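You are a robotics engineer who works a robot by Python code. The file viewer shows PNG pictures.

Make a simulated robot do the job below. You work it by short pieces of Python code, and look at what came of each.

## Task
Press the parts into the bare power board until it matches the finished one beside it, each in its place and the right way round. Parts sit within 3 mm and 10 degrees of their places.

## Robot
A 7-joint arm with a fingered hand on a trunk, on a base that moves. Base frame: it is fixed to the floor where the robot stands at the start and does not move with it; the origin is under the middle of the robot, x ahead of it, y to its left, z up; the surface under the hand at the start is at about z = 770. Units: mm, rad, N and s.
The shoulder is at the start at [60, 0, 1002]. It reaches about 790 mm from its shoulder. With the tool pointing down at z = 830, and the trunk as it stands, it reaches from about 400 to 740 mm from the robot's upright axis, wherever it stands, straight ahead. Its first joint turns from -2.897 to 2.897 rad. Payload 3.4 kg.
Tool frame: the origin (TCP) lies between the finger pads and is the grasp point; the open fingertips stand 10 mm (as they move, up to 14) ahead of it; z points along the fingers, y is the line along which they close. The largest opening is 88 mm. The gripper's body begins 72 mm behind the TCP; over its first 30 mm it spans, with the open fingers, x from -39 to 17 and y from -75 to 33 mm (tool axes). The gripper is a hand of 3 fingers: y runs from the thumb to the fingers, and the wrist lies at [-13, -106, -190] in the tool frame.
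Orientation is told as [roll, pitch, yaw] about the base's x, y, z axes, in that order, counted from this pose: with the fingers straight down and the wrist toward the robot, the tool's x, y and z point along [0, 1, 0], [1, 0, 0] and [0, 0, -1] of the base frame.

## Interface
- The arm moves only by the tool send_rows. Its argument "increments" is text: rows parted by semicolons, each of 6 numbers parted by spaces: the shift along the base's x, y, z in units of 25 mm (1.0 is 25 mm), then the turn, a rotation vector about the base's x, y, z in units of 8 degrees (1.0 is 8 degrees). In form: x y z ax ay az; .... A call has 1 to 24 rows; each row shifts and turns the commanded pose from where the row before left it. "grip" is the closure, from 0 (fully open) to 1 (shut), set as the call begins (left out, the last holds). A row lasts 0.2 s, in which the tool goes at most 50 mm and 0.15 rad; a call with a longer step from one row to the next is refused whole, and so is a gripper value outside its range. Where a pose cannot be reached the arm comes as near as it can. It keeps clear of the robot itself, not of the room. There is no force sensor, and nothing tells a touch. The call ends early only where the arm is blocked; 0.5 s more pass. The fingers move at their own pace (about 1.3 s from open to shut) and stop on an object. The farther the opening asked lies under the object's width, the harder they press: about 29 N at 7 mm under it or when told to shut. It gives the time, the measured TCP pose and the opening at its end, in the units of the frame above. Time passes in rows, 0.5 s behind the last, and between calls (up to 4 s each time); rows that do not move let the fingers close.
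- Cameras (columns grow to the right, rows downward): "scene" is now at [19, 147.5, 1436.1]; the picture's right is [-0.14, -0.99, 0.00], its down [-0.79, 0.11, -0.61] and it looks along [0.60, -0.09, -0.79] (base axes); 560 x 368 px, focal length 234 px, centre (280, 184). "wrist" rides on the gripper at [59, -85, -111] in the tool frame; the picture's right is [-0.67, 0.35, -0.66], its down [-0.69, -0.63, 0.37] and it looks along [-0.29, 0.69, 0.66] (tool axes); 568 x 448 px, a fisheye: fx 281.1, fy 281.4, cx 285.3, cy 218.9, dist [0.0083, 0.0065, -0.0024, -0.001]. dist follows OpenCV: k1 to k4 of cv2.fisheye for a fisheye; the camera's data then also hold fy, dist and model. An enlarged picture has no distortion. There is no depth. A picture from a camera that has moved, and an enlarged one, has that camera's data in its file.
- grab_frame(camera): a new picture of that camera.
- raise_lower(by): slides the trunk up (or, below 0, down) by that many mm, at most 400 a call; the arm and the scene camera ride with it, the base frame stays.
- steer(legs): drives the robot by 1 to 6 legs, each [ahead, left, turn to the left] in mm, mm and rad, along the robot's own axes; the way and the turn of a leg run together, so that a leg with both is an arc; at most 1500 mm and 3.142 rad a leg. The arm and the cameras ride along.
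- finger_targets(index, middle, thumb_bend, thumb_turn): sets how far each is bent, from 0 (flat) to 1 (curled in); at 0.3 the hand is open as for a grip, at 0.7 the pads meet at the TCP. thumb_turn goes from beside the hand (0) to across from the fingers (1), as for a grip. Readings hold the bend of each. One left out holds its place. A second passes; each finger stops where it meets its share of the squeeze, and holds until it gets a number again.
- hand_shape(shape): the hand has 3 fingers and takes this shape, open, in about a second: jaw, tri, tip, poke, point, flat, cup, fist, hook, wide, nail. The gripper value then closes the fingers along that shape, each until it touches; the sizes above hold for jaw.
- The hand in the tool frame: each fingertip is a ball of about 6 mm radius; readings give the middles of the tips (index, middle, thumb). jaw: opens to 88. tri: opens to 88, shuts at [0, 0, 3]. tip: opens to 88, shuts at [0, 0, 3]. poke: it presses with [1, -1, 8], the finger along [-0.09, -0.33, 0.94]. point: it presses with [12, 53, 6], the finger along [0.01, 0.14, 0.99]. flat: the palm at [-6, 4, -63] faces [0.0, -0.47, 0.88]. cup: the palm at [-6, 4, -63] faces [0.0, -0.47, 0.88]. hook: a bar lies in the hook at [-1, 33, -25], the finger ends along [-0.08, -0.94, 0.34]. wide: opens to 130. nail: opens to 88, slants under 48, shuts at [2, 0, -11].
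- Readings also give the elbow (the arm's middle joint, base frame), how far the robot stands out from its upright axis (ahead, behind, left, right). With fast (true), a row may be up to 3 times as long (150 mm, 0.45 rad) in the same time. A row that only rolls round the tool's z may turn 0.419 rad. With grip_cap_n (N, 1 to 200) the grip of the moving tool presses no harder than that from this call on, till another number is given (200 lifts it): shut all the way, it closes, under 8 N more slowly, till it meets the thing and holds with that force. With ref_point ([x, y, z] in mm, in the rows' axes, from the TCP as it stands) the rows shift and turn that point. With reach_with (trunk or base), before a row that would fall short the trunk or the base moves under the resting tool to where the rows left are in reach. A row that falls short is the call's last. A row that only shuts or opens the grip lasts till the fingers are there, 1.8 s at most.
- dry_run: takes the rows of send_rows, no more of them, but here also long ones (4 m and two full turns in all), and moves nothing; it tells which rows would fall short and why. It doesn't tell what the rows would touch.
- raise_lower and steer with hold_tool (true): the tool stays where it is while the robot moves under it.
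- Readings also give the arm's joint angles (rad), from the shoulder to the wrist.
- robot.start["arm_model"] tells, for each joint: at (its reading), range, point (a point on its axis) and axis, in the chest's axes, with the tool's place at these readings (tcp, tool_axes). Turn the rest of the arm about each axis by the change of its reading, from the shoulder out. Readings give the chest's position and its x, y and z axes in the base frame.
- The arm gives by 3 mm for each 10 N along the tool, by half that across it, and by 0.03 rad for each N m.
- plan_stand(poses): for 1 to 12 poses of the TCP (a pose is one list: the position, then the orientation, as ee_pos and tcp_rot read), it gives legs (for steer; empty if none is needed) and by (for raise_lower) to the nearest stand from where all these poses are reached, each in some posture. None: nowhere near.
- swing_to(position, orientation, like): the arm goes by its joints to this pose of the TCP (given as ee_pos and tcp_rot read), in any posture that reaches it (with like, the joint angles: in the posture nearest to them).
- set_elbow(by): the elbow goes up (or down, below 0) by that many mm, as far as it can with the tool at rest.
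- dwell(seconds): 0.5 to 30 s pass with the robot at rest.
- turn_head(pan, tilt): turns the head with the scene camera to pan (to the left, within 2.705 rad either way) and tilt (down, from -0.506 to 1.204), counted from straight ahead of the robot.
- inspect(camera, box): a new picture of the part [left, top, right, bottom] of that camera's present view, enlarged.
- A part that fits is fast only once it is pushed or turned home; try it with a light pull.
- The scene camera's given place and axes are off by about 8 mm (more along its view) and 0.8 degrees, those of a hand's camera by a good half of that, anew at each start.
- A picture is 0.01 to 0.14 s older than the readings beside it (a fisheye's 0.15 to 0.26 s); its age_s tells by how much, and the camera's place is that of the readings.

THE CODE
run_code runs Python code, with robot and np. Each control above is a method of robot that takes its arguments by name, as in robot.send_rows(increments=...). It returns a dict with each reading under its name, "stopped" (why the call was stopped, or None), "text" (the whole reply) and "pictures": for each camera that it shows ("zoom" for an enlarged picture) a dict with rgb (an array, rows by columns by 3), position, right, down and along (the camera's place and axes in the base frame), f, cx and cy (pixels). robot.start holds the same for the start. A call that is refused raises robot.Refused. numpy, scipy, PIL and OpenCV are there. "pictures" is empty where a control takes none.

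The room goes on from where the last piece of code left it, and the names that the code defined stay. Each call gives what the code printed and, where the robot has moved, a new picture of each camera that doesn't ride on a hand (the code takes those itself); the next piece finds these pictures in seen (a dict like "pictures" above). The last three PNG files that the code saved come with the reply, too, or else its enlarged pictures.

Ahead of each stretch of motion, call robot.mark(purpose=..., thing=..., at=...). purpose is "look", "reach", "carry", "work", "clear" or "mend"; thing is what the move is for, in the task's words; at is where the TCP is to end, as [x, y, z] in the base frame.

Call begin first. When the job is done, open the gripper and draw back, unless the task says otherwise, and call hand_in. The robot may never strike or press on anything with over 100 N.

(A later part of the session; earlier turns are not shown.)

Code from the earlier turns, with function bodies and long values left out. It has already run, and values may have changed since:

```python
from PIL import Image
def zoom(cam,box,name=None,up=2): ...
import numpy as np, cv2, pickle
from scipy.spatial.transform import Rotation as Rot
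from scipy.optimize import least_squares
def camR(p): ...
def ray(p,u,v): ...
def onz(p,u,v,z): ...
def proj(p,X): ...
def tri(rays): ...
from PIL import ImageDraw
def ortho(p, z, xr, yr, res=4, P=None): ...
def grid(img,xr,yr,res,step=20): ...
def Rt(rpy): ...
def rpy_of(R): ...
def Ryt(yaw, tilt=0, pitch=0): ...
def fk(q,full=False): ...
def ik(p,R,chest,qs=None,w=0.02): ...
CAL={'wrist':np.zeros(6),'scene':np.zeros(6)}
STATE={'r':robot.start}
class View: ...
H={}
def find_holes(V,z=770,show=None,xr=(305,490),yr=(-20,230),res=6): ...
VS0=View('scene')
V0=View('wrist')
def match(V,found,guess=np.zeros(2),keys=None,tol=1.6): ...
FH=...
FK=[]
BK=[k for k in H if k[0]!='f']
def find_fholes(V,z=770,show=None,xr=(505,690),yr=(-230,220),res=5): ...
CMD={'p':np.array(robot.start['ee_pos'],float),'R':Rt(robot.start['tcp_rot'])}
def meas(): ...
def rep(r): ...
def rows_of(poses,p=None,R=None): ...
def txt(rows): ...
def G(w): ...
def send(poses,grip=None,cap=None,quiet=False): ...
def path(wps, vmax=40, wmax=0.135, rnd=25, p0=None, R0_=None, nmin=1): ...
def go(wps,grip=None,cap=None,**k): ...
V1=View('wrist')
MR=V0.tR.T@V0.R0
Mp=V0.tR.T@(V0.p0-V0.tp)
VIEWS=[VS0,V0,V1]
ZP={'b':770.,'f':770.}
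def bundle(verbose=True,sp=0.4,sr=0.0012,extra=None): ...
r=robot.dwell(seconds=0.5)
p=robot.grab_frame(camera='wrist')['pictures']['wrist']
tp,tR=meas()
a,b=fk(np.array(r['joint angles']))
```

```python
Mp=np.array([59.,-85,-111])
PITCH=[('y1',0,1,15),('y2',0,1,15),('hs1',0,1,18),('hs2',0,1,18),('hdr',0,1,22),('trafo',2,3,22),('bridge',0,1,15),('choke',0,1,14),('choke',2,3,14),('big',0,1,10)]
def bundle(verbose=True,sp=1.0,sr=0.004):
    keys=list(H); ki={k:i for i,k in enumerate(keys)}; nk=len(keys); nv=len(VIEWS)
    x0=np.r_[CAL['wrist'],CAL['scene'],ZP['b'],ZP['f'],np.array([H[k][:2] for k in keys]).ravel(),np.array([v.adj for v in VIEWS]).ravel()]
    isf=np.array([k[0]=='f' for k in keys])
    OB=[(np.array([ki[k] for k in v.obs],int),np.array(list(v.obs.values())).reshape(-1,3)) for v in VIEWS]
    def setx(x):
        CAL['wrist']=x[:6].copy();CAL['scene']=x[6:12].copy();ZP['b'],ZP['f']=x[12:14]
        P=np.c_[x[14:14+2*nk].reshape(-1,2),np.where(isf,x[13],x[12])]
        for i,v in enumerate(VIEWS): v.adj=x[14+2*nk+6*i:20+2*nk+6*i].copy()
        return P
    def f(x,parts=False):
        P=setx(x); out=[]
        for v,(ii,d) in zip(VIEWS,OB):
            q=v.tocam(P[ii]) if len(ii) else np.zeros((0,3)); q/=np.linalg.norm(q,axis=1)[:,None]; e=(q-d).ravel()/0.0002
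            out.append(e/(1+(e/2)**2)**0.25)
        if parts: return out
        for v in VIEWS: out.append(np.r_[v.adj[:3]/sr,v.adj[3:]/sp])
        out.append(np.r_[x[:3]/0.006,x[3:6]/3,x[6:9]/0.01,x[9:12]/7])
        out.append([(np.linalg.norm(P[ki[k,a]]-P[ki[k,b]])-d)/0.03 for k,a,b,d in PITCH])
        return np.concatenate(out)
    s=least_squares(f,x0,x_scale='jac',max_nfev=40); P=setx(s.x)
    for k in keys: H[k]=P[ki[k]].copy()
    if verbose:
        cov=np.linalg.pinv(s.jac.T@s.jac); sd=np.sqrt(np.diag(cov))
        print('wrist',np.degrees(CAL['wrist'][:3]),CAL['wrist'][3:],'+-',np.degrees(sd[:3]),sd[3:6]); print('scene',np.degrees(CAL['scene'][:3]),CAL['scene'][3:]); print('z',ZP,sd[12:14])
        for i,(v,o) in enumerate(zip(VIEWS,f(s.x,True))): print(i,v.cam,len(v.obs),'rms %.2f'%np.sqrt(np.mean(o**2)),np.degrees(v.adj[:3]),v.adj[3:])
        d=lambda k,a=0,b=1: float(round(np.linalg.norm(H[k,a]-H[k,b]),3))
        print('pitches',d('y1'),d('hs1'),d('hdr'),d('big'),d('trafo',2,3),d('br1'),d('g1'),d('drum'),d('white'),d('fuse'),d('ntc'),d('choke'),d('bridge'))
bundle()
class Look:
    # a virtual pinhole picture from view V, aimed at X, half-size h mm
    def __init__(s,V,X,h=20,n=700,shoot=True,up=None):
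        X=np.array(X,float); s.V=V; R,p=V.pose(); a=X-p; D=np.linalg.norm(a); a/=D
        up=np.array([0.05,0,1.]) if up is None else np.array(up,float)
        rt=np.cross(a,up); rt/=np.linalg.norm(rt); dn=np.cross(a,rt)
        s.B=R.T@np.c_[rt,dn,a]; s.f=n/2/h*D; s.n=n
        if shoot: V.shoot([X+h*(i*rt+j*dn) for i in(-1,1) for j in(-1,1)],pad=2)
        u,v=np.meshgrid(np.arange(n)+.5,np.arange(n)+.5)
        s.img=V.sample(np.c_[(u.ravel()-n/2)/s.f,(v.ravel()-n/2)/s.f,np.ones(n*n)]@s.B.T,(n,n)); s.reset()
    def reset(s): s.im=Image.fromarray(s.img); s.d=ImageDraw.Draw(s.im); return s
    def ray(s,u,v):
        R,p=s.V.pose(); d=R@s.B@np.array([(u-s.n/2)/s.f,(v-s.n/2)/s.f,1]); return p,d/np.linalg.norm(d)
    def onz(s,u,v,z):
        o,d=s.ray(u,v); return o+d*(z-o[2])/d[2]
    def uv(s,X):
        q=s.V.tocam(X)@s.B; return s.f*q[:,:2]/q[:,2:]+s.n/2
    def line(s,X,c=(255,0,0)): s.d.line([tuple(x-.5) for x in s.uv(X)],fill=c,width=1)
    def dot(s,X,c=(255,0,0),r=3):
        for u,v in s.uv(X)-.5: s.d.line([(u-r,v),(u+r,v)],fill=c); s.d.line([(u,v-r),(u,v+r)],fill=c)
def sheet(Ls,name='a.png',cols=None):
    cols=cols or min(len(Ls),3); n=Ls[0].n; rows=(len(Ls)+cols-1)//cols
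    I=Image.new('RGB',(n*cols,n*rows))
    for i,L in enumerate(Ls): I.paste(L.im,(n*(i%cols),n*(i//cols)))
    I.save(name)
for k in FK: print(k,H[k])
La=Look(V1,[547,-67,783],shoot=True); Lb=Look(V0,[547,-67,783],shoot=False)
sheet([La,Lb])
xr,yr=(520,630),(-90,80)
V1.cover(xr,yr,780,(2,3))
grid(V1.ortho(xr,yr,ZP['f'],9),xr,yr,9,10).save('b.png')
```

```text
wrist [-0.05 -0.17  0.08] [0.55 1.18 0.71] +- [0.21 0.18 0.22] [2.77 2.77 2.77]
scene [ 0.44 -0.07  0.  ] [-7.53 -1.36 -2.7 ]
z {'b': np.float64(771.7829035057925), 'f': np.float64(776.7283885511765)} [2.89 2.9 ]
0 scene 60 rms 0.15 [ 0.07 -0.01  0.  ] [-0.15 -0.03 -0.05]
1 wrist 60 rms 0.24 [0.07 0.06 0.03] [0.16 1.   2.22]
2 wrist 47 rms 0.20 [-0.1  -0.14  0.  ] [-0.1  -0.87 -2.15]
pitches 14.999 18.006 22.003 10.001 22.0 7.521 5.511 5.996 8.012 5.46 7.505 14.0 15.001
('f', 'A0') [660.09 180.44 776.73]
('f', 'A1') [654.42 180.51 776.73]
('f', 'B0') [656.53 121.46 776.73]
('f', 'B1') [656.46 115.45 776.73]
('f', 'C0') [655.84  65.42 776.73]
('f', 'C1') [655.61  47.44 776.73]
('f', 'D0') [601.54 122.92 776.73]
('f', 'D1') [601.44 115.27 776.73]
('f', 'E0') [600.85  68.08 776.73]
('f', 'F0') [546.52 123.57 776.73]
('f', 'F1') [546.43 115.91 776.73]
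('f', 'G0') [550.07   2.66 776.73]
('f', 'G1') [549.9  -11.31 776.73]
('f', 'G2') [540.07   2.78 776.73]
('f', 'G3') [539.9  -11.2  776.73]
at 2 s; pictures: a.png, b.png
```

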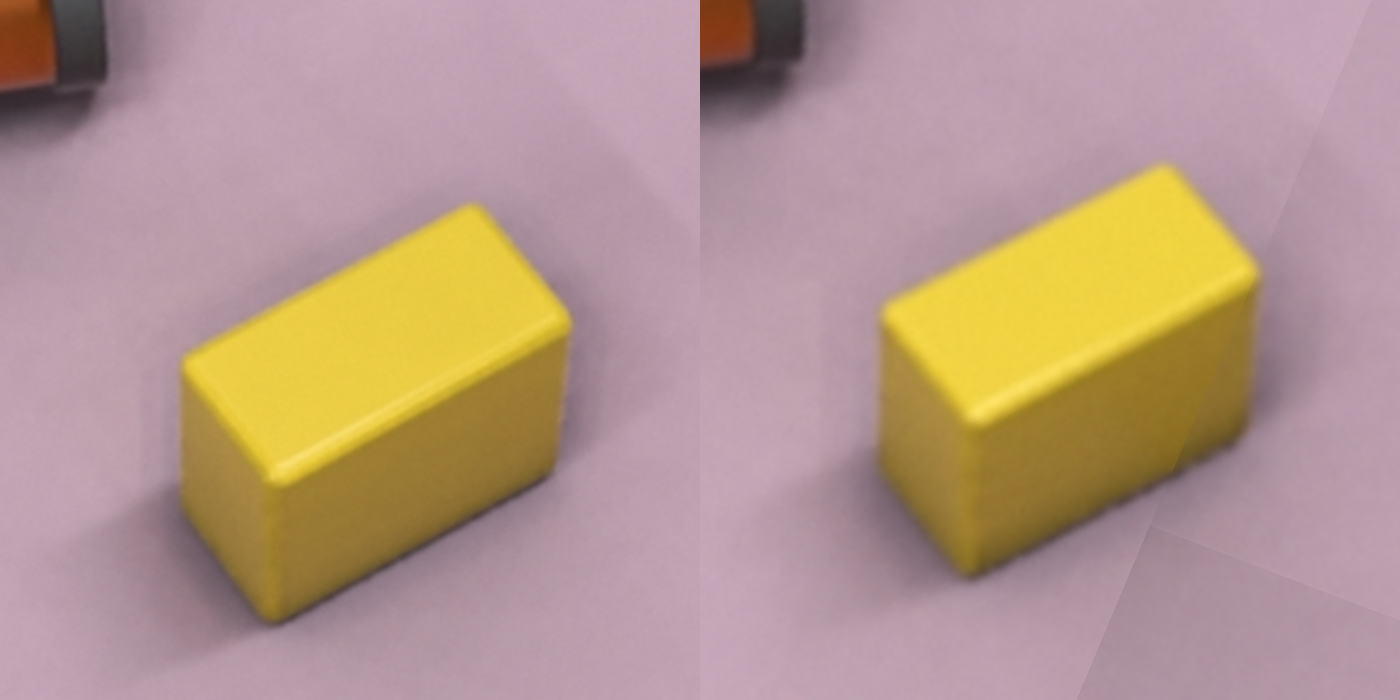

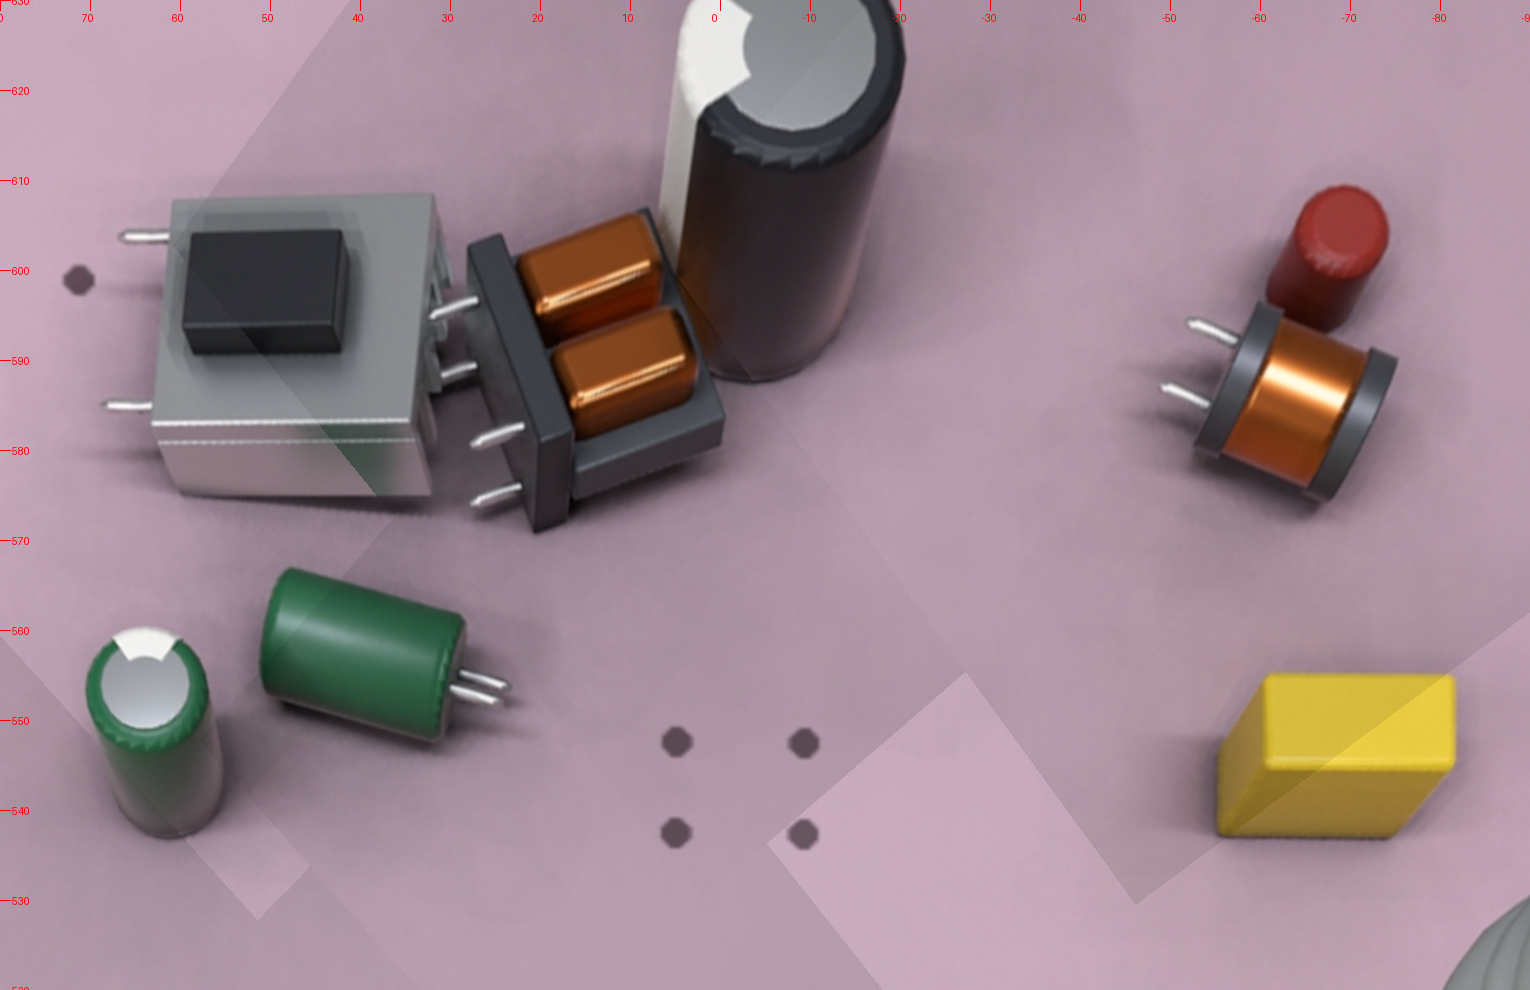

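```python
ff=find_fholes(V1,z=ZP['f']); print(ff)
for k in FK: print(k,V1.onz(V1.obs[k],ZP['f']),V0.onz(V0.obs[k],ZP['f']))
for t in V1.tiles[::3]: print(t['position'],t['f'],t['cx'],t['cy'],t['rgb'].shape,t['along'])
```

```text
[[660.1  180.41 776.73   0.98]
 [656.52 121.47 776.73   0.98]
 [656.44 115.46 776.73   0.99]
 [654.42 180.49 776.73   0.98]
 [654.34  68.57 776.73   0.99]
 [654.12  50.37 776.73   0.99]
 [601.54 122.9  776.73   0.98]
 [598.88  71.24 776.73   0.99]
 [547.62   4.86 776.73   0.99]
 [547.46  -9.31 776.73   0.99]
 [546.51 123.56 776.73   0.98]
 [546.41 115.89 776.73   0.98]
 [537.5    4.96 776.73   0.99]
 [537.33  -9.22 776.73   0.97]]
('f', 'A0') [660.09 180.42 776.73] [660.07 180.46 776.73]
('f', 'A1') [654.42 180.48 776.73] [654.4  180.53 776.73]
('f', 'B0') [656.52 121.46 776.73] [656.54 121.45 776.73]
('f', 'B1') [656.45 115.47 776.73] [656.48 115.44 776.73]
('f', 'C0') [655.82  65.46 776.73] [655.87  65.35 776.73]
('f', 'C1') [655.6   47.48 776.73] [655.66  47.33 776.73]
('f', 'D0') [601.55 122.9  776.73] [601.53 122.94 776.73]
('f', 'D1') [601.46 115.29 776.73] [601.41 115.26 776.73]
('f', 'E0') [600.86  68.12 776.73] [600.81  68.01 776.73]
('f', 'F0') [546.51 123.55 776.73] [546.53 123.6  776.73]
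('f', 'F1') [546.42 115.89 776.73] [546.46 115.94 776.73]
('f', 'G0') [550.07   2.65 776.73] [550.07   2.7  776.73]
('f', 'G1') [549.9  -11.33 776.73] [549.9  -11.26 776.73]
('f', 'G2') [540.07   2.76 776.73] [540.07   2.82 776.73]
('f', 'G3') [539.9  -11.22 776.73] [539.9  -11.15 776.73]
[ 415.5   30.1 1036.6] 325.1 697.1 -129.5 (568, 568, 3) [ 0.69 -0.29 -0.66]
[ 415.5   30.1 1036.6] 618.9 1050.4 157.6 (568, 568, 3) [ 0.69 -0.29 -0.66]
[ 415.5   30.1 1036.6] 1003.7 551.7 -4.3 (568, 568, 3) [ 0.69 -0.29 -0.66]
[ 415.5   30.1 1036.6] 1407.0 135.9 -66.0 (568, 568, 3) [ 0.69 -0.29 -0.66]
[ 415.5   30.1 1036.6] 833.6 849.0 695.6 (568, 568, 3) [ 0.69 -0.29 -0.66]
[ 415.2   30.3 1036.5] 1655.0 915.9 55.9 (568, 568, 3) [ 0.7  -0.29 -0.66]
[ 415.2   30.3 1036.5] 1814.9 770.7 279.6 (568, 568, 3) [ 0.7  -0.29 -0.66]
at 2 s; pictures: none, as the robot has not moved
```

```python
def wview(board=True,foam=True,add=True,nb=(2,3),nf=(2,4)):
    V=View('wrist')
    if board: V.cover((320,480),(0,220),ZP['b'],nb); n1=match(V,find_holes(V,z=ZP['b']))
    else: n1=0
    if foam: V.cover((520,675),(-215,200),ZP['f'],nf); n2=match(V,find_fholes(V,z=ZP['f']),keys=FK)
    else: n2=0
    print('landmarks',n1,n2)
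    if add: VIEWS.append(V)
    return V
VIEWS.remove(V1); V1=wview()
bundle()
for k in FK: print(k,H[k])
```

```text
landmarks 28 15
wrist [-0.03 -0.13  0.08] [0.56 1.29 1.11] +- [0.21 0.18 0.22] [2.77 2.77 2.77]
scene [ 0.43 -0.06 -0.01] [-8.36 -1.14 -4.79]
z {'b': np.float64(773.6548403131312), 'f': np.float64(778.5867683341587)} [2.89 2.9 ]
0 scene 60 rms 0.15 [ 0.07 -0.01 -0.  ] [-0.17 -0.02 -0.1 ]
1 wrist 60 rms 0.18 [0.04 0.01 0.01] [ 0.04  0.56 -0.65]
2 wrist 43 rms 0.13 [-0.06 -0.07  0.03] [ 0.02 -0.42  0.77]
pitches 15.0 17.996 22.0 10.0 21.997 7.529 5.505 5.995 7.995 5.46 7.508 14.0 15.001
('f', 'A0') [658.21 181.37 778.59]
('f', 'A1') [652.55 181.44 778.59]
('f', 'B0') [654.68 122.38 778.59]
('f', 'B1') [654.62 116.39 778.59]
('f', 'C0') [654.03  66.36 778.59]
('f', 'C1') [653.81  48.38 778.59]
('f', 'D0') [599.75 123.9  778.59]
('f', 'D1') [599.63 116.22 778.59]
('f', 'E0') [599.05  69.02 778.59]
('f', 'F0') [544.78 124.53 778.59]
('f', 'F1') [544.69 116.87 778.59]
('f', 'G0') [548.35   3.67 778.59]
('f', 'G1') [548.19 -10.3  778.59]
('f', 'G2') [538.35   3.79 778.59]
('f', 'G3') [538.19 -10.19 778.59]
at 2 s; pictures: 090_zoom.png, 091_zoom.png, 092_zoom.png
```

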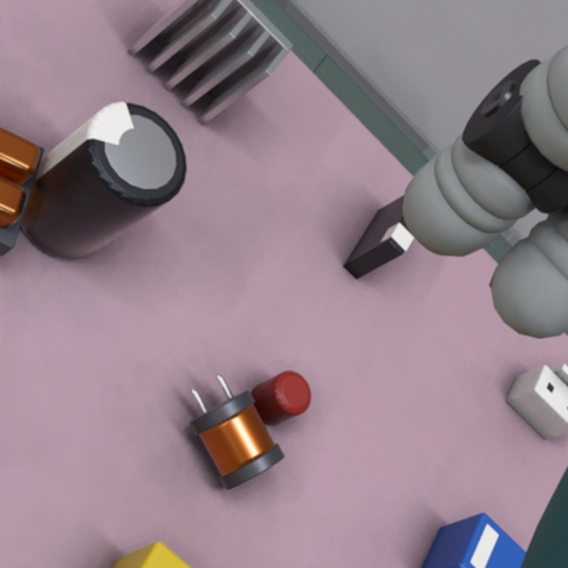

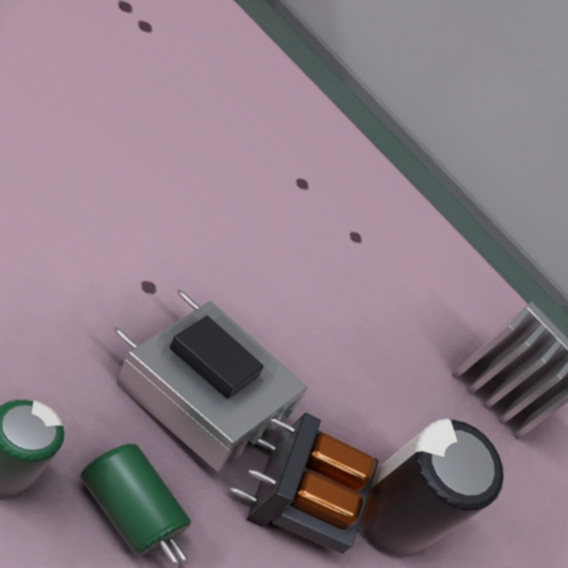

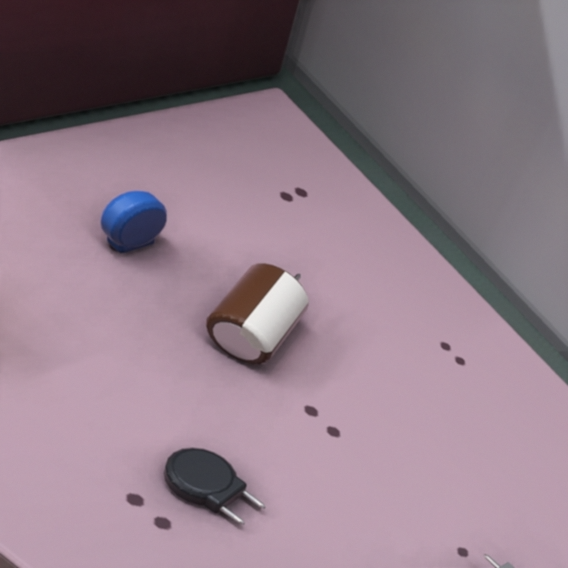

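```python
def Rz(d): return Rot.from_euler('z',d,degrees=True).as_matrix()
def byaw():
    a=H['white',0]-H['hdr',1]; b=H['bridge',0]-H['drum',1]
    v=[H[k,0]-H[k,1] for k in ('y1','y2','hs1','hs2','hdr','bridge','choke')]+[H['trafo',2]-H['trafo',3],H['choke',2]-H['choke',3]]
    v=np.sum(v,0); return np.degrees(np.arctan2(-v[0],v[1]))
print('board yaw',byaw())
def box(sx,sy,z0,z1,cx=0,cy=0): return ('box',sx,sy,z0,z1,cx,cy)
def cyl(r,z0,z1,cx=0,cy=0): return ('cyl',r,z0,z1,cx,cy)
def draw(L,model,p,R,c=(255,0,0)):
    T=lambda X: np.asarray(X,float)@R.T+p
    cam=(L.V.pose()[1]-p)@R
    for m in model:
        if m[0]=='box':
            _,sx,sy,z0,z1,cx,cy=m; C=[(cx+a*sx/2,cy+b*sy/2) for a,b in((1,1),(1,-1),(-1,-1),(-1,1))]
            vis=[cam[0]>cx+sx/2,cam[1]<cy-sy/2,cam[0]<cx-sx/2,cam[1]>cy+sy/2]
            for i in range(4):
                a,b=C[i],C[(i+1)%4]
                if vis[i] or cam[2]>z1: L.line(T([a+(z1,),b+(z1,)]),c)
                if vis[i] or cam[2]<z0: L.line(T([a+(z0,),b+(z0,)]),c)
                if vis[i] or vis[i-1]: L.line(T([a+(z0,),a+(z1,)]),c)
        elif m[0]=='cyl':
            _,r,z0,z1,cx,cy=m; a0=np.arctan2(cam[1]-cy,cam[0]-cx); da=np.arccos(min(1,r/np.hypot(cam[1]-cy,cam[0]-cx)))
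            for z,full in((z0,cam[2]<z0),(z1,cam[2]>z1)):
                t=np.linspace(0,2*np.pi,50) if full else np.linspace(a0-da,a0+da,25)
                L.line(T(np.c_[cx+r*np.cos(t),cy+r*np.sin(t),np.full(len(t),z)]),c)
            for t in(a0-da,a0+da): L.line(T([[cx+r*np.cos(t),cy+r*np.sin(t),z] for z in(z0,z1)]),c)
        elif m[0]=='pin': L.line(T([[m[1],m[2],0],[m[1],m[2],-PL]]),(0,255,255)); L.dot(T([[m[1],m[2],-PL]]),(0,255,255))
        elif m[0]=='line': L.line(T(m[1]),c)
PL=5.5
MOD={'y':[box(9.5,19.5,0,14),('pin',0,7.5),('pin',0,-7.5)]}
py2=np.array([542.6,-65.0,ZP['f']])
Ls=[Look(V1,py2+[0,0,7],h=16),Look(V0,py2+[0,0,7],h=16,shoot=False)]
for L in Ls: draw(L,MOD['y'],py2,Rz(-0.7))
sheet(Ls)
```

```text
board yaw -0.6538532230799466
at 2 s; pictures: a.png
```

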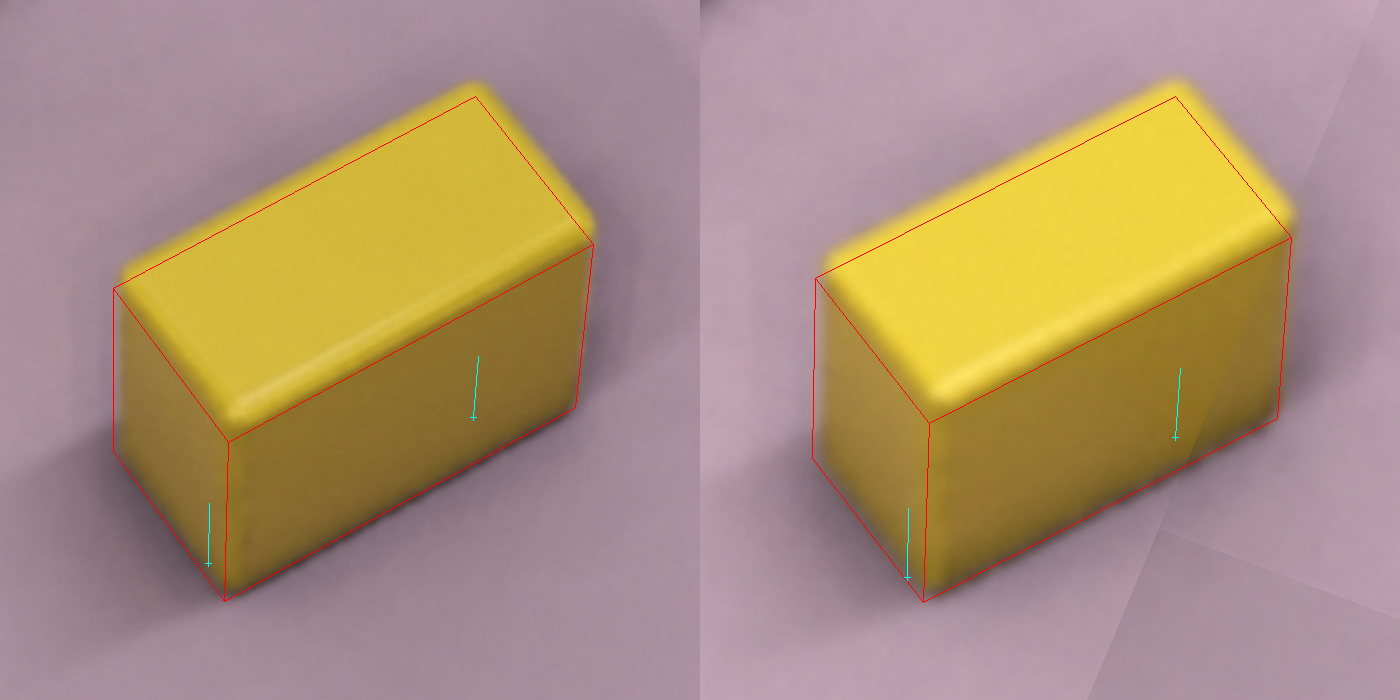

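```python
MOD['y']=[box(10,20,0,16),('pin',0,7.5),('pin',0,-7.5)]
MNT={'d':np.zeros(3)}
def tool(V):
    # true tool pose from the camera's fitted pose
    R,p=V.pose(); c=CAL['wrist']
    Rn=R@Rot.from_rotvec(c[:3]).as_matrix().T; pn=p-Rn@c[3:]
    tR=Rn@MR.T; return pn-tR@(Mp+MNT['d']),tR
def still(n=2): return [(CMD['p'].copy(),CMD['R'])]*n
def go(wps,grip=None,cap=None,settle=2,**k):
    ps=path(wps,**k); return send(ps+[ps[-1]]*settle,grip,cap)
def ball(L,X,r=6,c=(0,255,0)):
    R,p=L.V.pose(); a=X-p; a/=np.linalg.norm(a); e=np.cross(a,[0,0.1,1]); e/=np.linalg.norm(e); g=np.cross(a,e); t=np.linspace(0,2*np.pi,40)
    L.line(X+r*(np.outer(np.cos(t),e)+np.outer(np.sin(t),g)),c)
def tips(L,c=(0,255,0)):
    p,R=tool(L.V)
    for t in L.V.tips: ball(L,p+R@t,6,c)
def where(V):
    p,R=tool(V); print('tool',p,np.degrees(rpy_of(R)),'minus cmd',p-CMD['p'],np.degrees(Rot.from_matrix(R@CMD['R'].T).as_rotvec())); return p,R
where(V1)
r=go([([542,-63,818],Ryt(-0.7))],grip=G(26))
V2=wview(); bundle(); where(V2); print(V2.tips)
p,R=tool(V2)
Ls=[Look(V2,p+R@[0,0,8],h=36,n=900)]
for L in Ls: draw(L,MOD['y'],np.array([542.8,-65.2,ZP['f']]),Rz(-0.7)); tips(L)
sheet(Ls)
```

```text
tool [501.15 -28.52 925.21] [-0.01 -0.03  0.09] minus cmd [1.15 1.48 0.21] [-0.01 -0.03  0.09]
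t 3.7 pos [543.6 -63.  819. ] rpy [ 0.   -0.06 -0.46] w 24.7 err [1.6 0.  1. ] [-0.   -0.06  0.24] stopped None
landmarks 6 15
wrist [-0.11 -0.14  0.13] [0.56 1.35 1.04] +- [0.19 0.16 0.2 ] [2.77 2.77 2.77]
scene [ 0.42 -0.03  0.06] [-8.38 -1.14 -4.63]
z {'b': np.float64(773.1297633412571), 'f': np.float64(778.040227734951)} [2.84 2.85]
0 scene 60 rms 0.15 [ 0.07 -0.    0.01] [-0.17 -0.02 -0.09]
1 wrist 60 rms 0.20 [0.08 0.04 0.03] [ 0.17  0.85 -0.13]
2 wrist 43 rms 0.15 [-0.02 -0.04  0.04] [0.14 0.01 1.33]
3 wrist 21 rms 0.16 [-0.1  -0.06 -0.01] [-0.25 -0.72 -1.08]
pitches 15.0 17.997 22.003 10.001 21.998 7.532 5.506 5.997 7.996 5.463 7.512 14.0 15.001
tool [543.48 -62.15 818.63] [-0.01  0.06 -0.41] minus cmd [1.48 0.85 0.63] [-0.01  0.06  0.29]
[[  5.6  19.2   3.8]
 [ -8.8  18.7   3.7]
 [  0.  -19.7   3.4]]
at 4 s; pictures: scene, a.png
```

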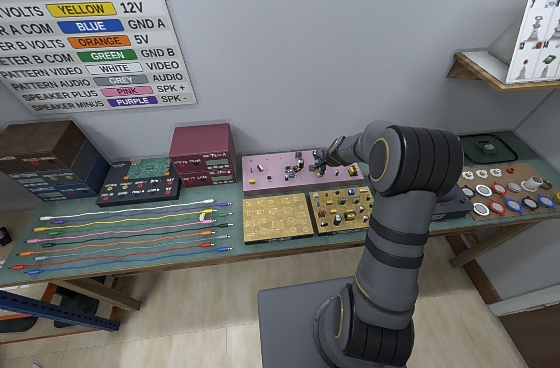

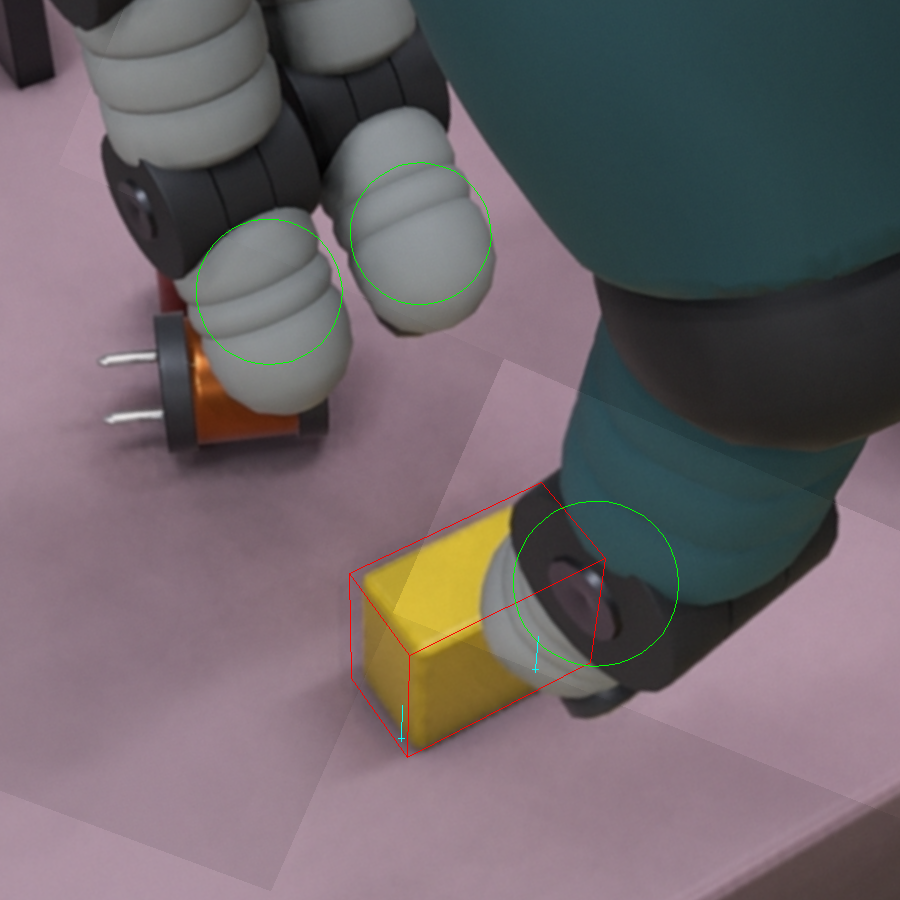

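```python
LT=[]
for V in (V0,V1,V2):
    p,R=tool(V)
    for i in range(3):
        L=Look(V,p+R@(V.tips[i]+[0,0,2]),h=12,n=480,shoot=(V is V2)); ball(L,p+R@V.tips[i]); LT.append(L)
sheet(LT,cols=3)
```

```text
at 4 s; pictures: a.png
```

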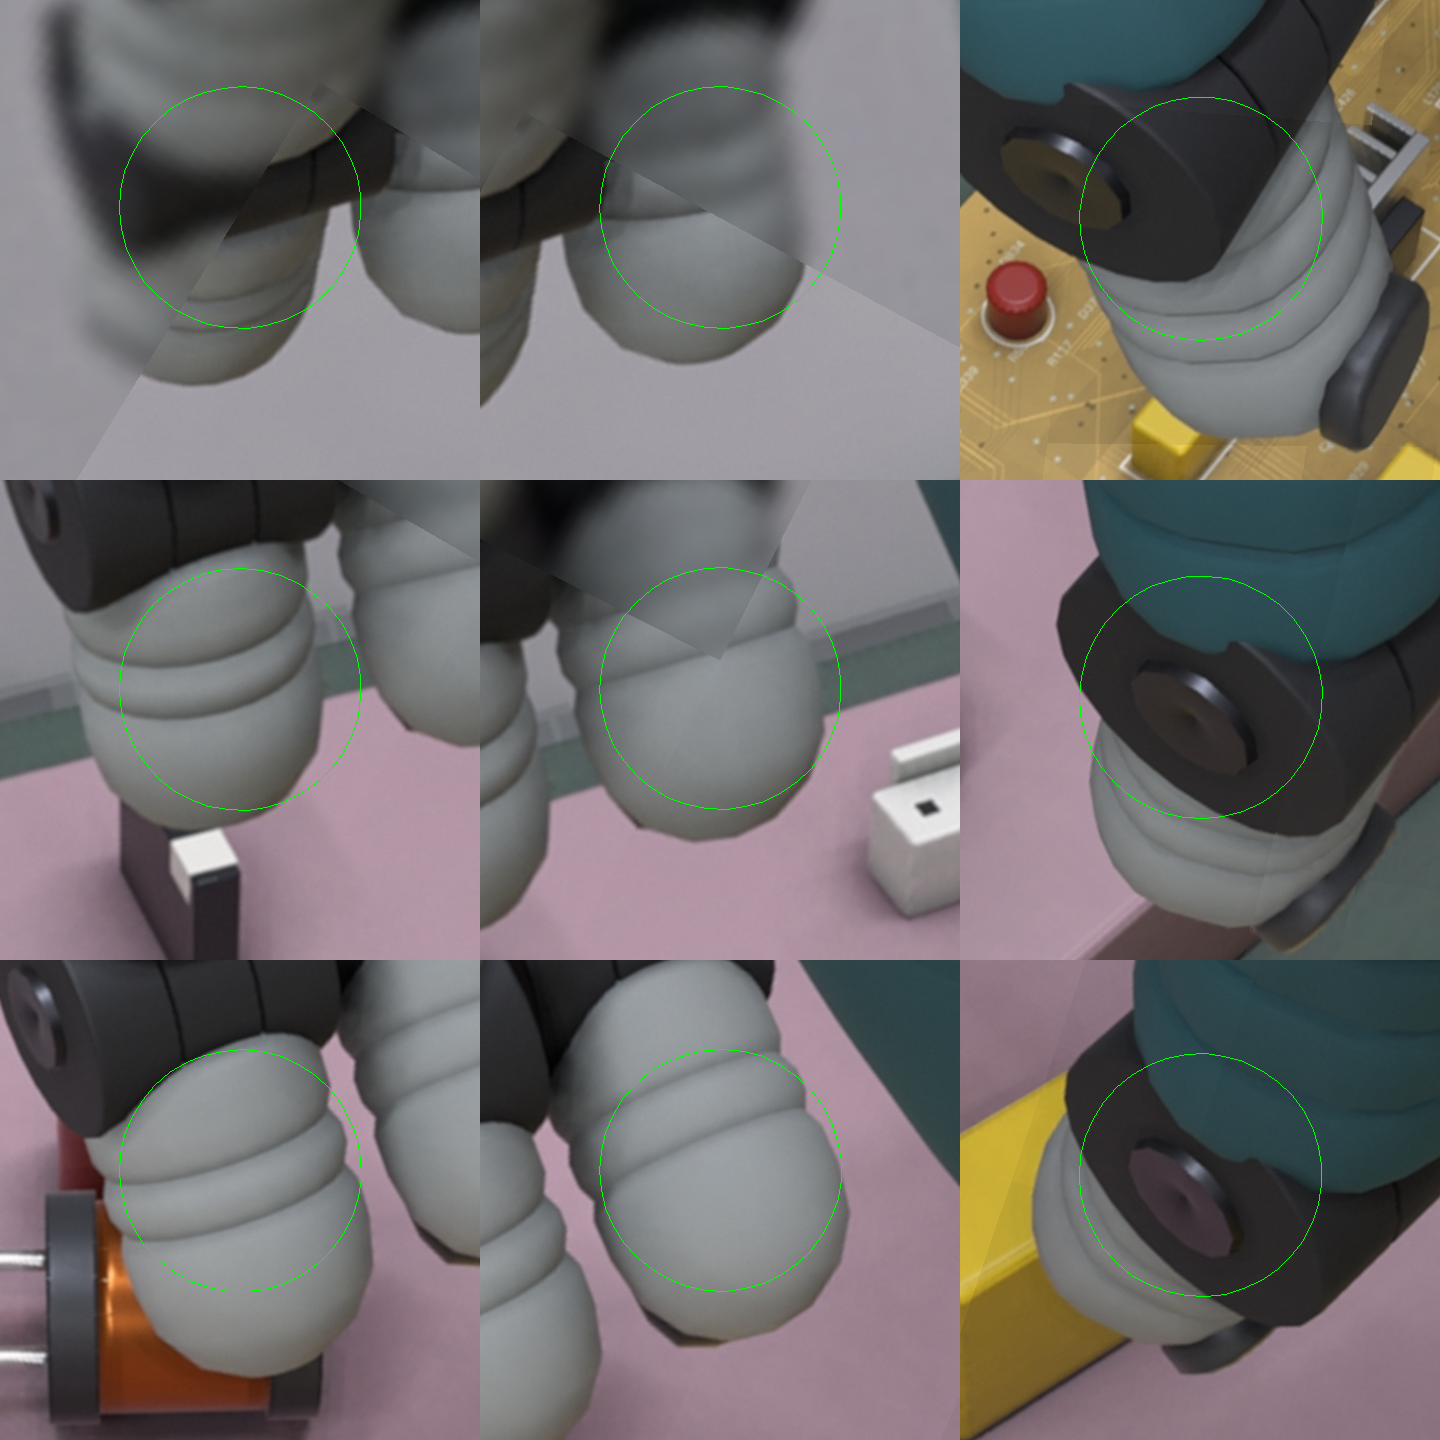

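```python
cen=[(197,263),(205,241),(287,297),(200,225),(222,238),(265,310),(249,293),(246,260),(210,248)]
def ff(d,raw=False):
    out=[]
    for j,(L,c) in enumerate(zip(LT,cen)):
        p,R=tool(L.V); X=p+R@(L.V.tips[j%3]-d); out.append((L.uv(X)[0]-c)/20)
    return np.array(out) if raw else np.r_[np.ravel(out),(d-[-1.2,-0.4,0.8])/3]
print('cal in tool',MR@CAL['wrist'][3:])
s=least_squares(ff,np.zeros(3)); print(s.x,np.sqrt(np.diag(np.linalg.inv(s.jac.T@s.jac)))); print(ff(s.x,True))
```

```text
cal in tool [-1.6   0.07  0.81]
[-3.08  3.81  1.31] [0.6  0.87 1.07]
[[ 0.61 -0.9 ]
 [ 0.65  0.21]
 [-0.85 -0.33]
 [ 0.63  1.41]
 [-0.01  0.66]
 [-0.44 -1.13]
 [-1.58 -1.61]
 [-0.9  -0.06]
 [ 1.61  1.61]]
at 4 s; pictures: none, as the robot has not moved
```

```python
CPR=CAL['wrist'][3:]+MR.T@np.array([-2.9,3.8,1.1]); print(MR@CPR)
def bundle(verbose=True,sp=1.0,sr=0.003,vs=None):
    keys=list(H); ki={k:i for i,k in enumerate(keys)}; nk=len(keys); vs=VIEWS if vs is None else vs
    x0=np.r_[CAL['wrist'],CAL['scene'],ZP['b'],ZP['f'],np.array([H[k][:2] for k in keys]).ravel(),np.array([v.adj for v in vs]).ravel()]
    isf=np.array([k[0]=='f' for k in keys])
    OB=[(np.array([ki[k] for k in v.obs],int),np.array(list(v.obs.values())).reshape(-1,3)) for v in vs]
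    def setx(x):
        CAL['wrist']=x[:6].copy();CAL['scene']=x[6:12].copy();ZP['b'],ZP['f']=x[12:14]
        P=np.c_[x[14:14+2*nk].reshape(-1,2),np.where(isf,x[13],x[12])]
        for i,v in enumerate(vs): v.adj=x[14+2*nk+6*i:20+2*nk+6*i].copy()
        return P
    def f(x,parts=False):
        P=setx(x); out=[]
        for v,(ii,d) in zip(vs,OB):
            q=v.tocam(P[ii]) if len(ii) else np.zeros((0,3)); q/=np.linalg.norm(q,axis=1)[:,None]; e=(q-d).ravel()/0.0002
            out.append(e/(1+(e/2)**2)**0.25)
        if parts: return out
        for v in vs: out.append(np.r_[v.adj[:3]/sr,v.adj[3:]/sp])
        out.append(np.r_[x[:3]/0.006,(x[3:6]-CPR)/0.8,x[6:9]/0.01,x[9:12]/7])
        out.append([(np.linalg.norm(P[ki[k,a]]-P[ki[k,b]])-d)/0.03 for k,a,b,d in PITCH])
        out.append((x[14:14+2*nk]-x0[14:14+2*nk])/100)
        return np.concatenate(out)
    s=least_squares(f,x0,x_scale='jac',max_nfev=25); P=setx(s.x)
    for k in keys: H[k]=P[ki[k]].copy()
    if verbose:
        print('wrist',np.degrees(CAL['wrist'][:3]),MR@CAL['wrist'][3:],'z',ZP)
        for i,(v,o) in enumerate(zip(vs,f(s.x,True))): print(i,v.cam,len(v.obs),'rms %.2f'%np.sqrt(np.mean(o**2)),np.degrees(v.adj[:3]),v.adj[3:])
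bundle(); where(V2); print(byaw())
def FP(row,col):
    # foam grid place; row 0 near, col 0 left
    g=np.mean([H['f','G%d'%i] for i in range(4)],0); f=(H['f','F0']+H['f','F1'])/2; b=(H['f','B0']+H['f','B1'])/2
    return f+(g-f)*(col-1)/2+(b-f)*row/2
print(FP(0,4),FP(2,0),(H['f','A0']+H['f','A1'])/2,FP(1,1),(H['f','D0']+H['f','D1'])/2,FP(2,2),(H['f','C0']+H['f','C1'])/2)
py2=FP(0,4)
Ls=[Look(V1,py2+[0,0,7],h=16,shoot=False),Look(V2,py2+[0,0,7],h=16)]
for L in Ls: draw(L,MOD['y'],py2,Rz(-0.7))
sheet(Ls)
```

```text
[-4.5   3.87  1.91]
wrist [-0.13 -0.15  0.15] [-4.57  3.81  1.96] z {'b': np.float64(771.9744265526392), 'f': np.float64(776.8876598296953)}
0 scene 60 rms 0.15 [ 0.04 -0.    0.01] [-0.13 -0.07 -0.03]
1 wrist 60 rms 0.20 [0.08 0.05 0.02] [ 0.16  0.83 -0.18]
2 wrist 43 rms 0.15 [-0.02 -0.03  0.04] [0.12 0.04 1.3 ]
3 wrist 21 rms 0.16 [-0.1  -0.05 -0.02] [-0.29 -0.72 -1.1 ]
tool [543.48 -62.13 818.65] [-0.02  0.05 -0.4 ] minus cmd [1.48 0.87 0.65] [-0.02  0.05  0.3 ]
-0.7508245528288027
[546.18 -68.92 776.89] [659.55 177.63 776.89] [659.58 177.67 776.89] [603.72 116.37 776.89] [603.74 116.36 776.89] [657.84  53.62 776.89] [657.84  53.58 776.89]
at 4 s; pictures: a.png
```

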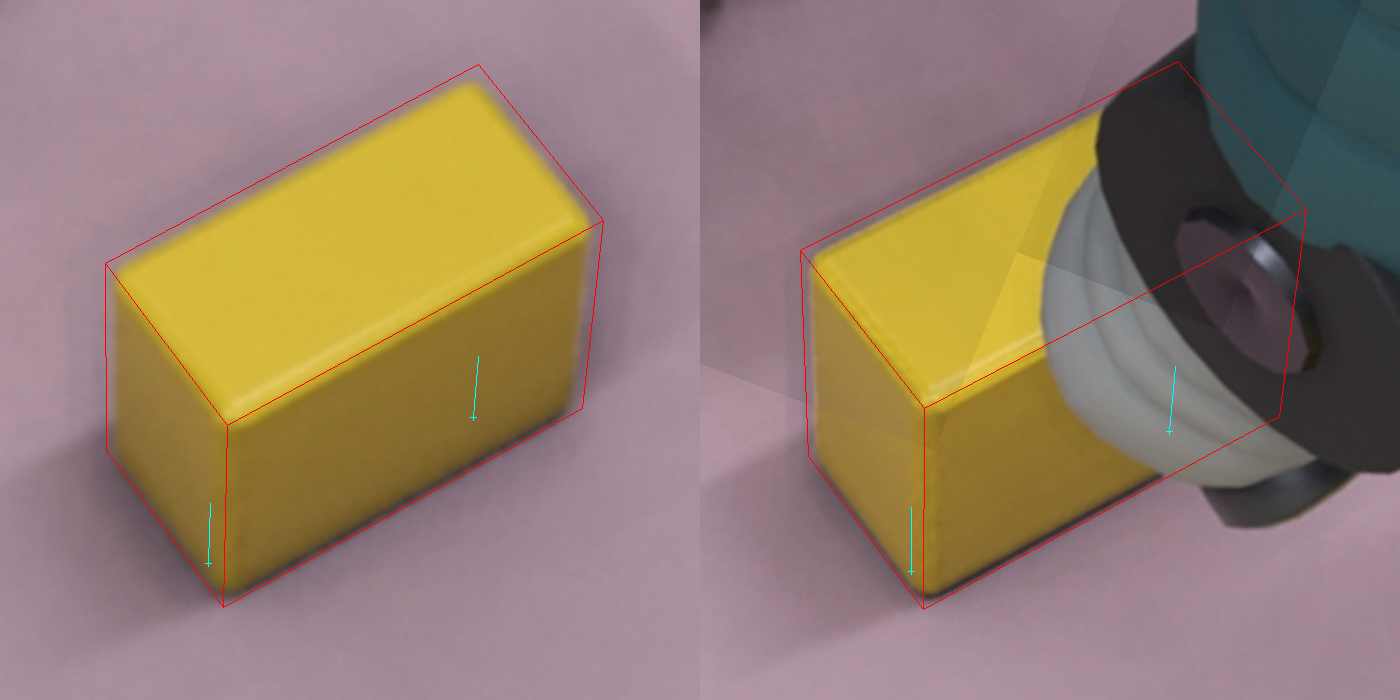

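```python
def match(V,found,guess=np.zeros(2),keys=None,tol=0.9,far=4.0):
    keys=BK if keys is None else keys
    A=np.array([H[k][:2] for k in keys]); B=found[:,:2]
    if len(B)==0: return 0
    best=None
    for a in A:
        for b in B:
            t=b-a
            if np.linalg.norm(t-guess)>far: continue
            D=np.linalg.norm(A[:,None]+t-B[None],axis=2).min(0); sc=np.sum(np.maximum(0,2.0-D))-0.05*np.linalg.norm(t)
            if best is None or sc>best[0]: best=(sc,t)
    if best is None: return 0
    P=A+best[1]
    for it in range(3):
        D=np.linalg.norm(P[:,None]-B[None],axis=2); j=D.argmin(1); ok=D.min(1)<(2.0 if it==0 else tol)
        if ok.sum()>=8:
            M=np.linalg.lstsq(np.c_[A[ok],np.ones(ok.sum())],B[j[ok]],rcond=None)[0]; P=np.c_[A,np.ones(len(A))]@M
        else: ok=D.min(1)<2.0; break
    n=0
    for i,k in enumerate(keys):
        if ok[i]:
            q=V.tocam(found[j[i],:3])[0]; V.obs[k]=q/np.linalg.norm(q); n+=1
    return n
WOFF={'R':np.eye(3),'t':np.zeros(3)}
def pnp(V,sp=1.5,sr=0.004):
    if not V.obs: print('NO LANDMARKS'); return
    P=np.array([H[k] for k in V.obs]); d=np.array(list(V.obs.values()))
    def f(x,raw=False):
        V.adj=x.copy(); q=V.tocam(P); q/=np.linalg.norm(q,axis=1)[:,None]; e=(q-d).ravel()/0.0002
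        if raw: return e
        return np.r_[e/(1+(e/2)**2)**0.25,x[:3]/sr,x[3:]/sp]
    s=least_squares(f,V.adj,x_scale='jac'); e=f(s.x,True)
    print('pnp n',len(P),'rms %.2f'%np.sqrt(np.mean(e**2)),'max %.1f'%np.abs(e).max(),np.degrees(s.x[:3]),s.x[3:])
LAST={}
def wview(board=True,foam=True,nb=(2,3),nf=(2,4)):
    V=View('wrist'); V.cmd=(CMD['p'].copy(),CMD['R'].copy())
    if board: V.cover((325,485),(-5,215),ZP['b'],nb); match(V,find_holes(V,z=ZP['b']))
    if foam: V.cover((525,680),(-215,200),ZP['f'],nf); match(V,find_fholes(V,z=ZP['f']),keys=FK)
    pnp(V); where(V); LAST['V']=V; VIEWS.append(V)
    return V
V2.cmd=(CMD['p'].copy(),CMD['R'].copy()); LAST['V']=V2
def cm(p,R):
    # commanded pose that gives the true pose p,R, by the last view's offset
    V=LAST['V']; tp,tR=tool(V)
    return np.array(p,float)-(tp-V.cmd[0]), V.cmd[1]@tR.T@R
BY=-0.75
g=py2+[0,1.5,13.5]
r=go([cm(g,Ryt(BY))],vmax=12,settle=0)
r=send(still(1),grip=1,cap=15); r=send(still(2))
V3=wview(); print(r['fingertips'],r['bend'])
L3=Look(V3,py2+[0,0,7],h=20,n=800); draw(L3,MOD['y'],py2,Rz(BY)); tips(L3); sheet([L3])
```

```text
t 4.9 pos [545.7 -68.7 790.9] rpy [-0.17  0.06 -0.97] w 25.1 err [ 1.01 -0.41  1.16] [-0.19  0.11  0.08] stopped None
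t 6.3 pos [545.7 -68.7 790.9] rpy [-0.17  0.06 -0.97] w 7.2 err [ 1.01 -0.41  1.16] [-0.19  0.11  0.08] stopped None
t 6.9 pos [545.7 -68.8 790.9] rpy [-0.17  0.06 -0.97] w 6.8 err [ 1.01 -0.51  1.16] [-0.19  0.11  0.08] stopped None
pnp n 17 rms 0.16 max 0.5 [0.1  0.05 0.04] [-0.41  0.47  0.68]
tool [546.03 -68.02 789.12] [-0.03 -0.13 -0.9 ] minus cmd [ 1.34  0.27 -0.62] [-0.05 -0.07  0.15]
[[6.0, 10.4, 3.3], [-9.0, 10.1, 3.4], [0.3, -7.1, 1.6]] [0.67, 0.67, 0.68, 1.0]
at 7 s; pictures: scene, a.png
```

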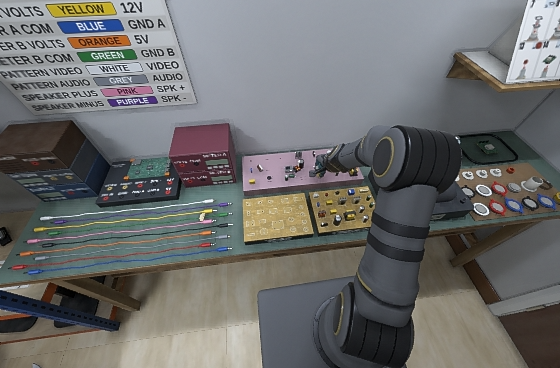

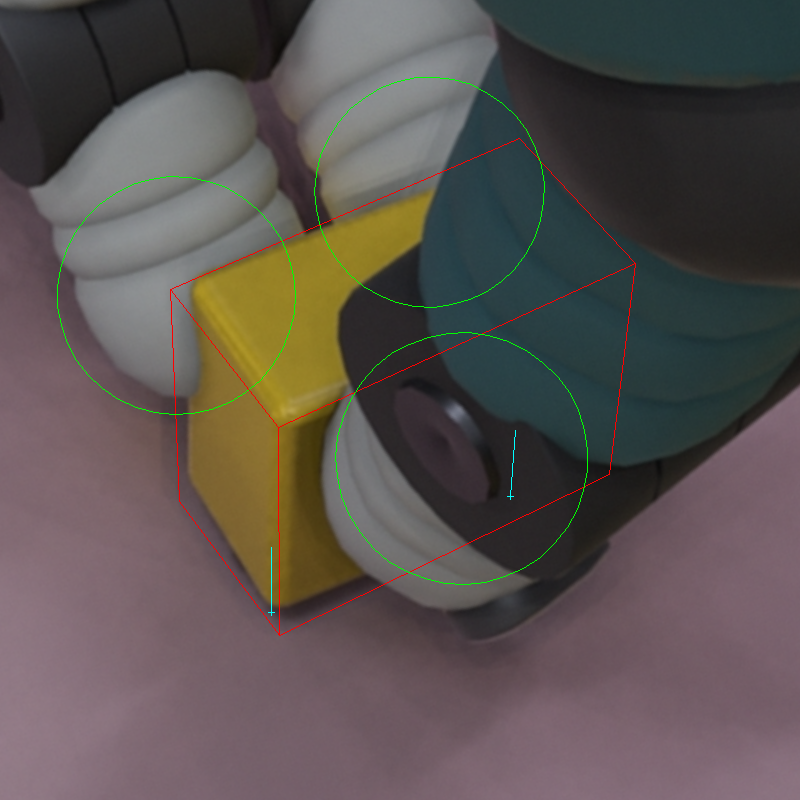

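```python
def place(k):
    return np.mean([H[q] for q in H if q[0]==k],0)
tp,tR=tool(V3)
INH={'p':tR.T@(py2-tp),'R':tR.T@Rz(BY)}; print(INH['p'])
def tool_for(pp,PR):
    R=PR@INH['R'].T; return np.array(pp)-R@INH['p'],R
def part(V):
    tp,tR=tool(V); return tp+tR@INH['p'],tR@INH['R']
tgt=place('y1'); print(tgt)
p,R=cm(*tool_for(tgt+[0,0,14],Rz(BY)))
robot.mark(purpose='carry',thing='yellow capacitor',at=list(tool_for(tgt,Rz(BY))[0]))
up=path([(CMD['p']+[0,0,12],CMD['R'])],vmax=6)
rest=path([(CMD['p']+[0,0,55],CMD['R']),(p+[0,0,45],R),(p,R)],p0=up[-1][0],R0_=up[-1][1])
r=send(up+rest+[rest[-1]]*2)
V4=wview(foam=False); print(r['fingertips'])
pp,PR=part(V4)
L4=Look(V4,pp+[0,0,0],h=20,n=800); draw(L4,MOD['y'],pp,PR); L4.dot([H['y1',0],H['y1',1]],(0,255,0))
VS=View('scene'); VS.cover((325,485),(-5,215),ZP['b'],(2,2)); match(VS,find_holes(VS,z=ZP['b'])); pnp(VS)
L5=Look(VS,pp,h=20,n=800); draw(L5,MOD['y'],pp,PR)
sheet([L4,L5])
```

```text
[-0.89  0.13 12.23]
[430.28 161.75 771.97]
t 10.9 pos [429.3 162.1 799.4] rpy [-0.17  0.06 -0.97] w 7.3 err [ 0.51 -0.28  0.58] [-0.19  0.11  0.08] stopped None
pnp n 36 rms 0.36 max 1.5 [0.04 0.12 0.06] [-0.82  0.14  0.56]
tool [428.89 162.77 798.69] [-0.09 -0.11 -0.91] minus cmd [ 0.1   0.4  -0.13] [-0.11 -0.06  0.14]
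[[6.0, 10.4, 3.3], [-9.0, 10.1, 3.4], [1.1, -7.4, 1.6]]
NO LANDMARKS
at 11 s; pictures: scene, a.png
```

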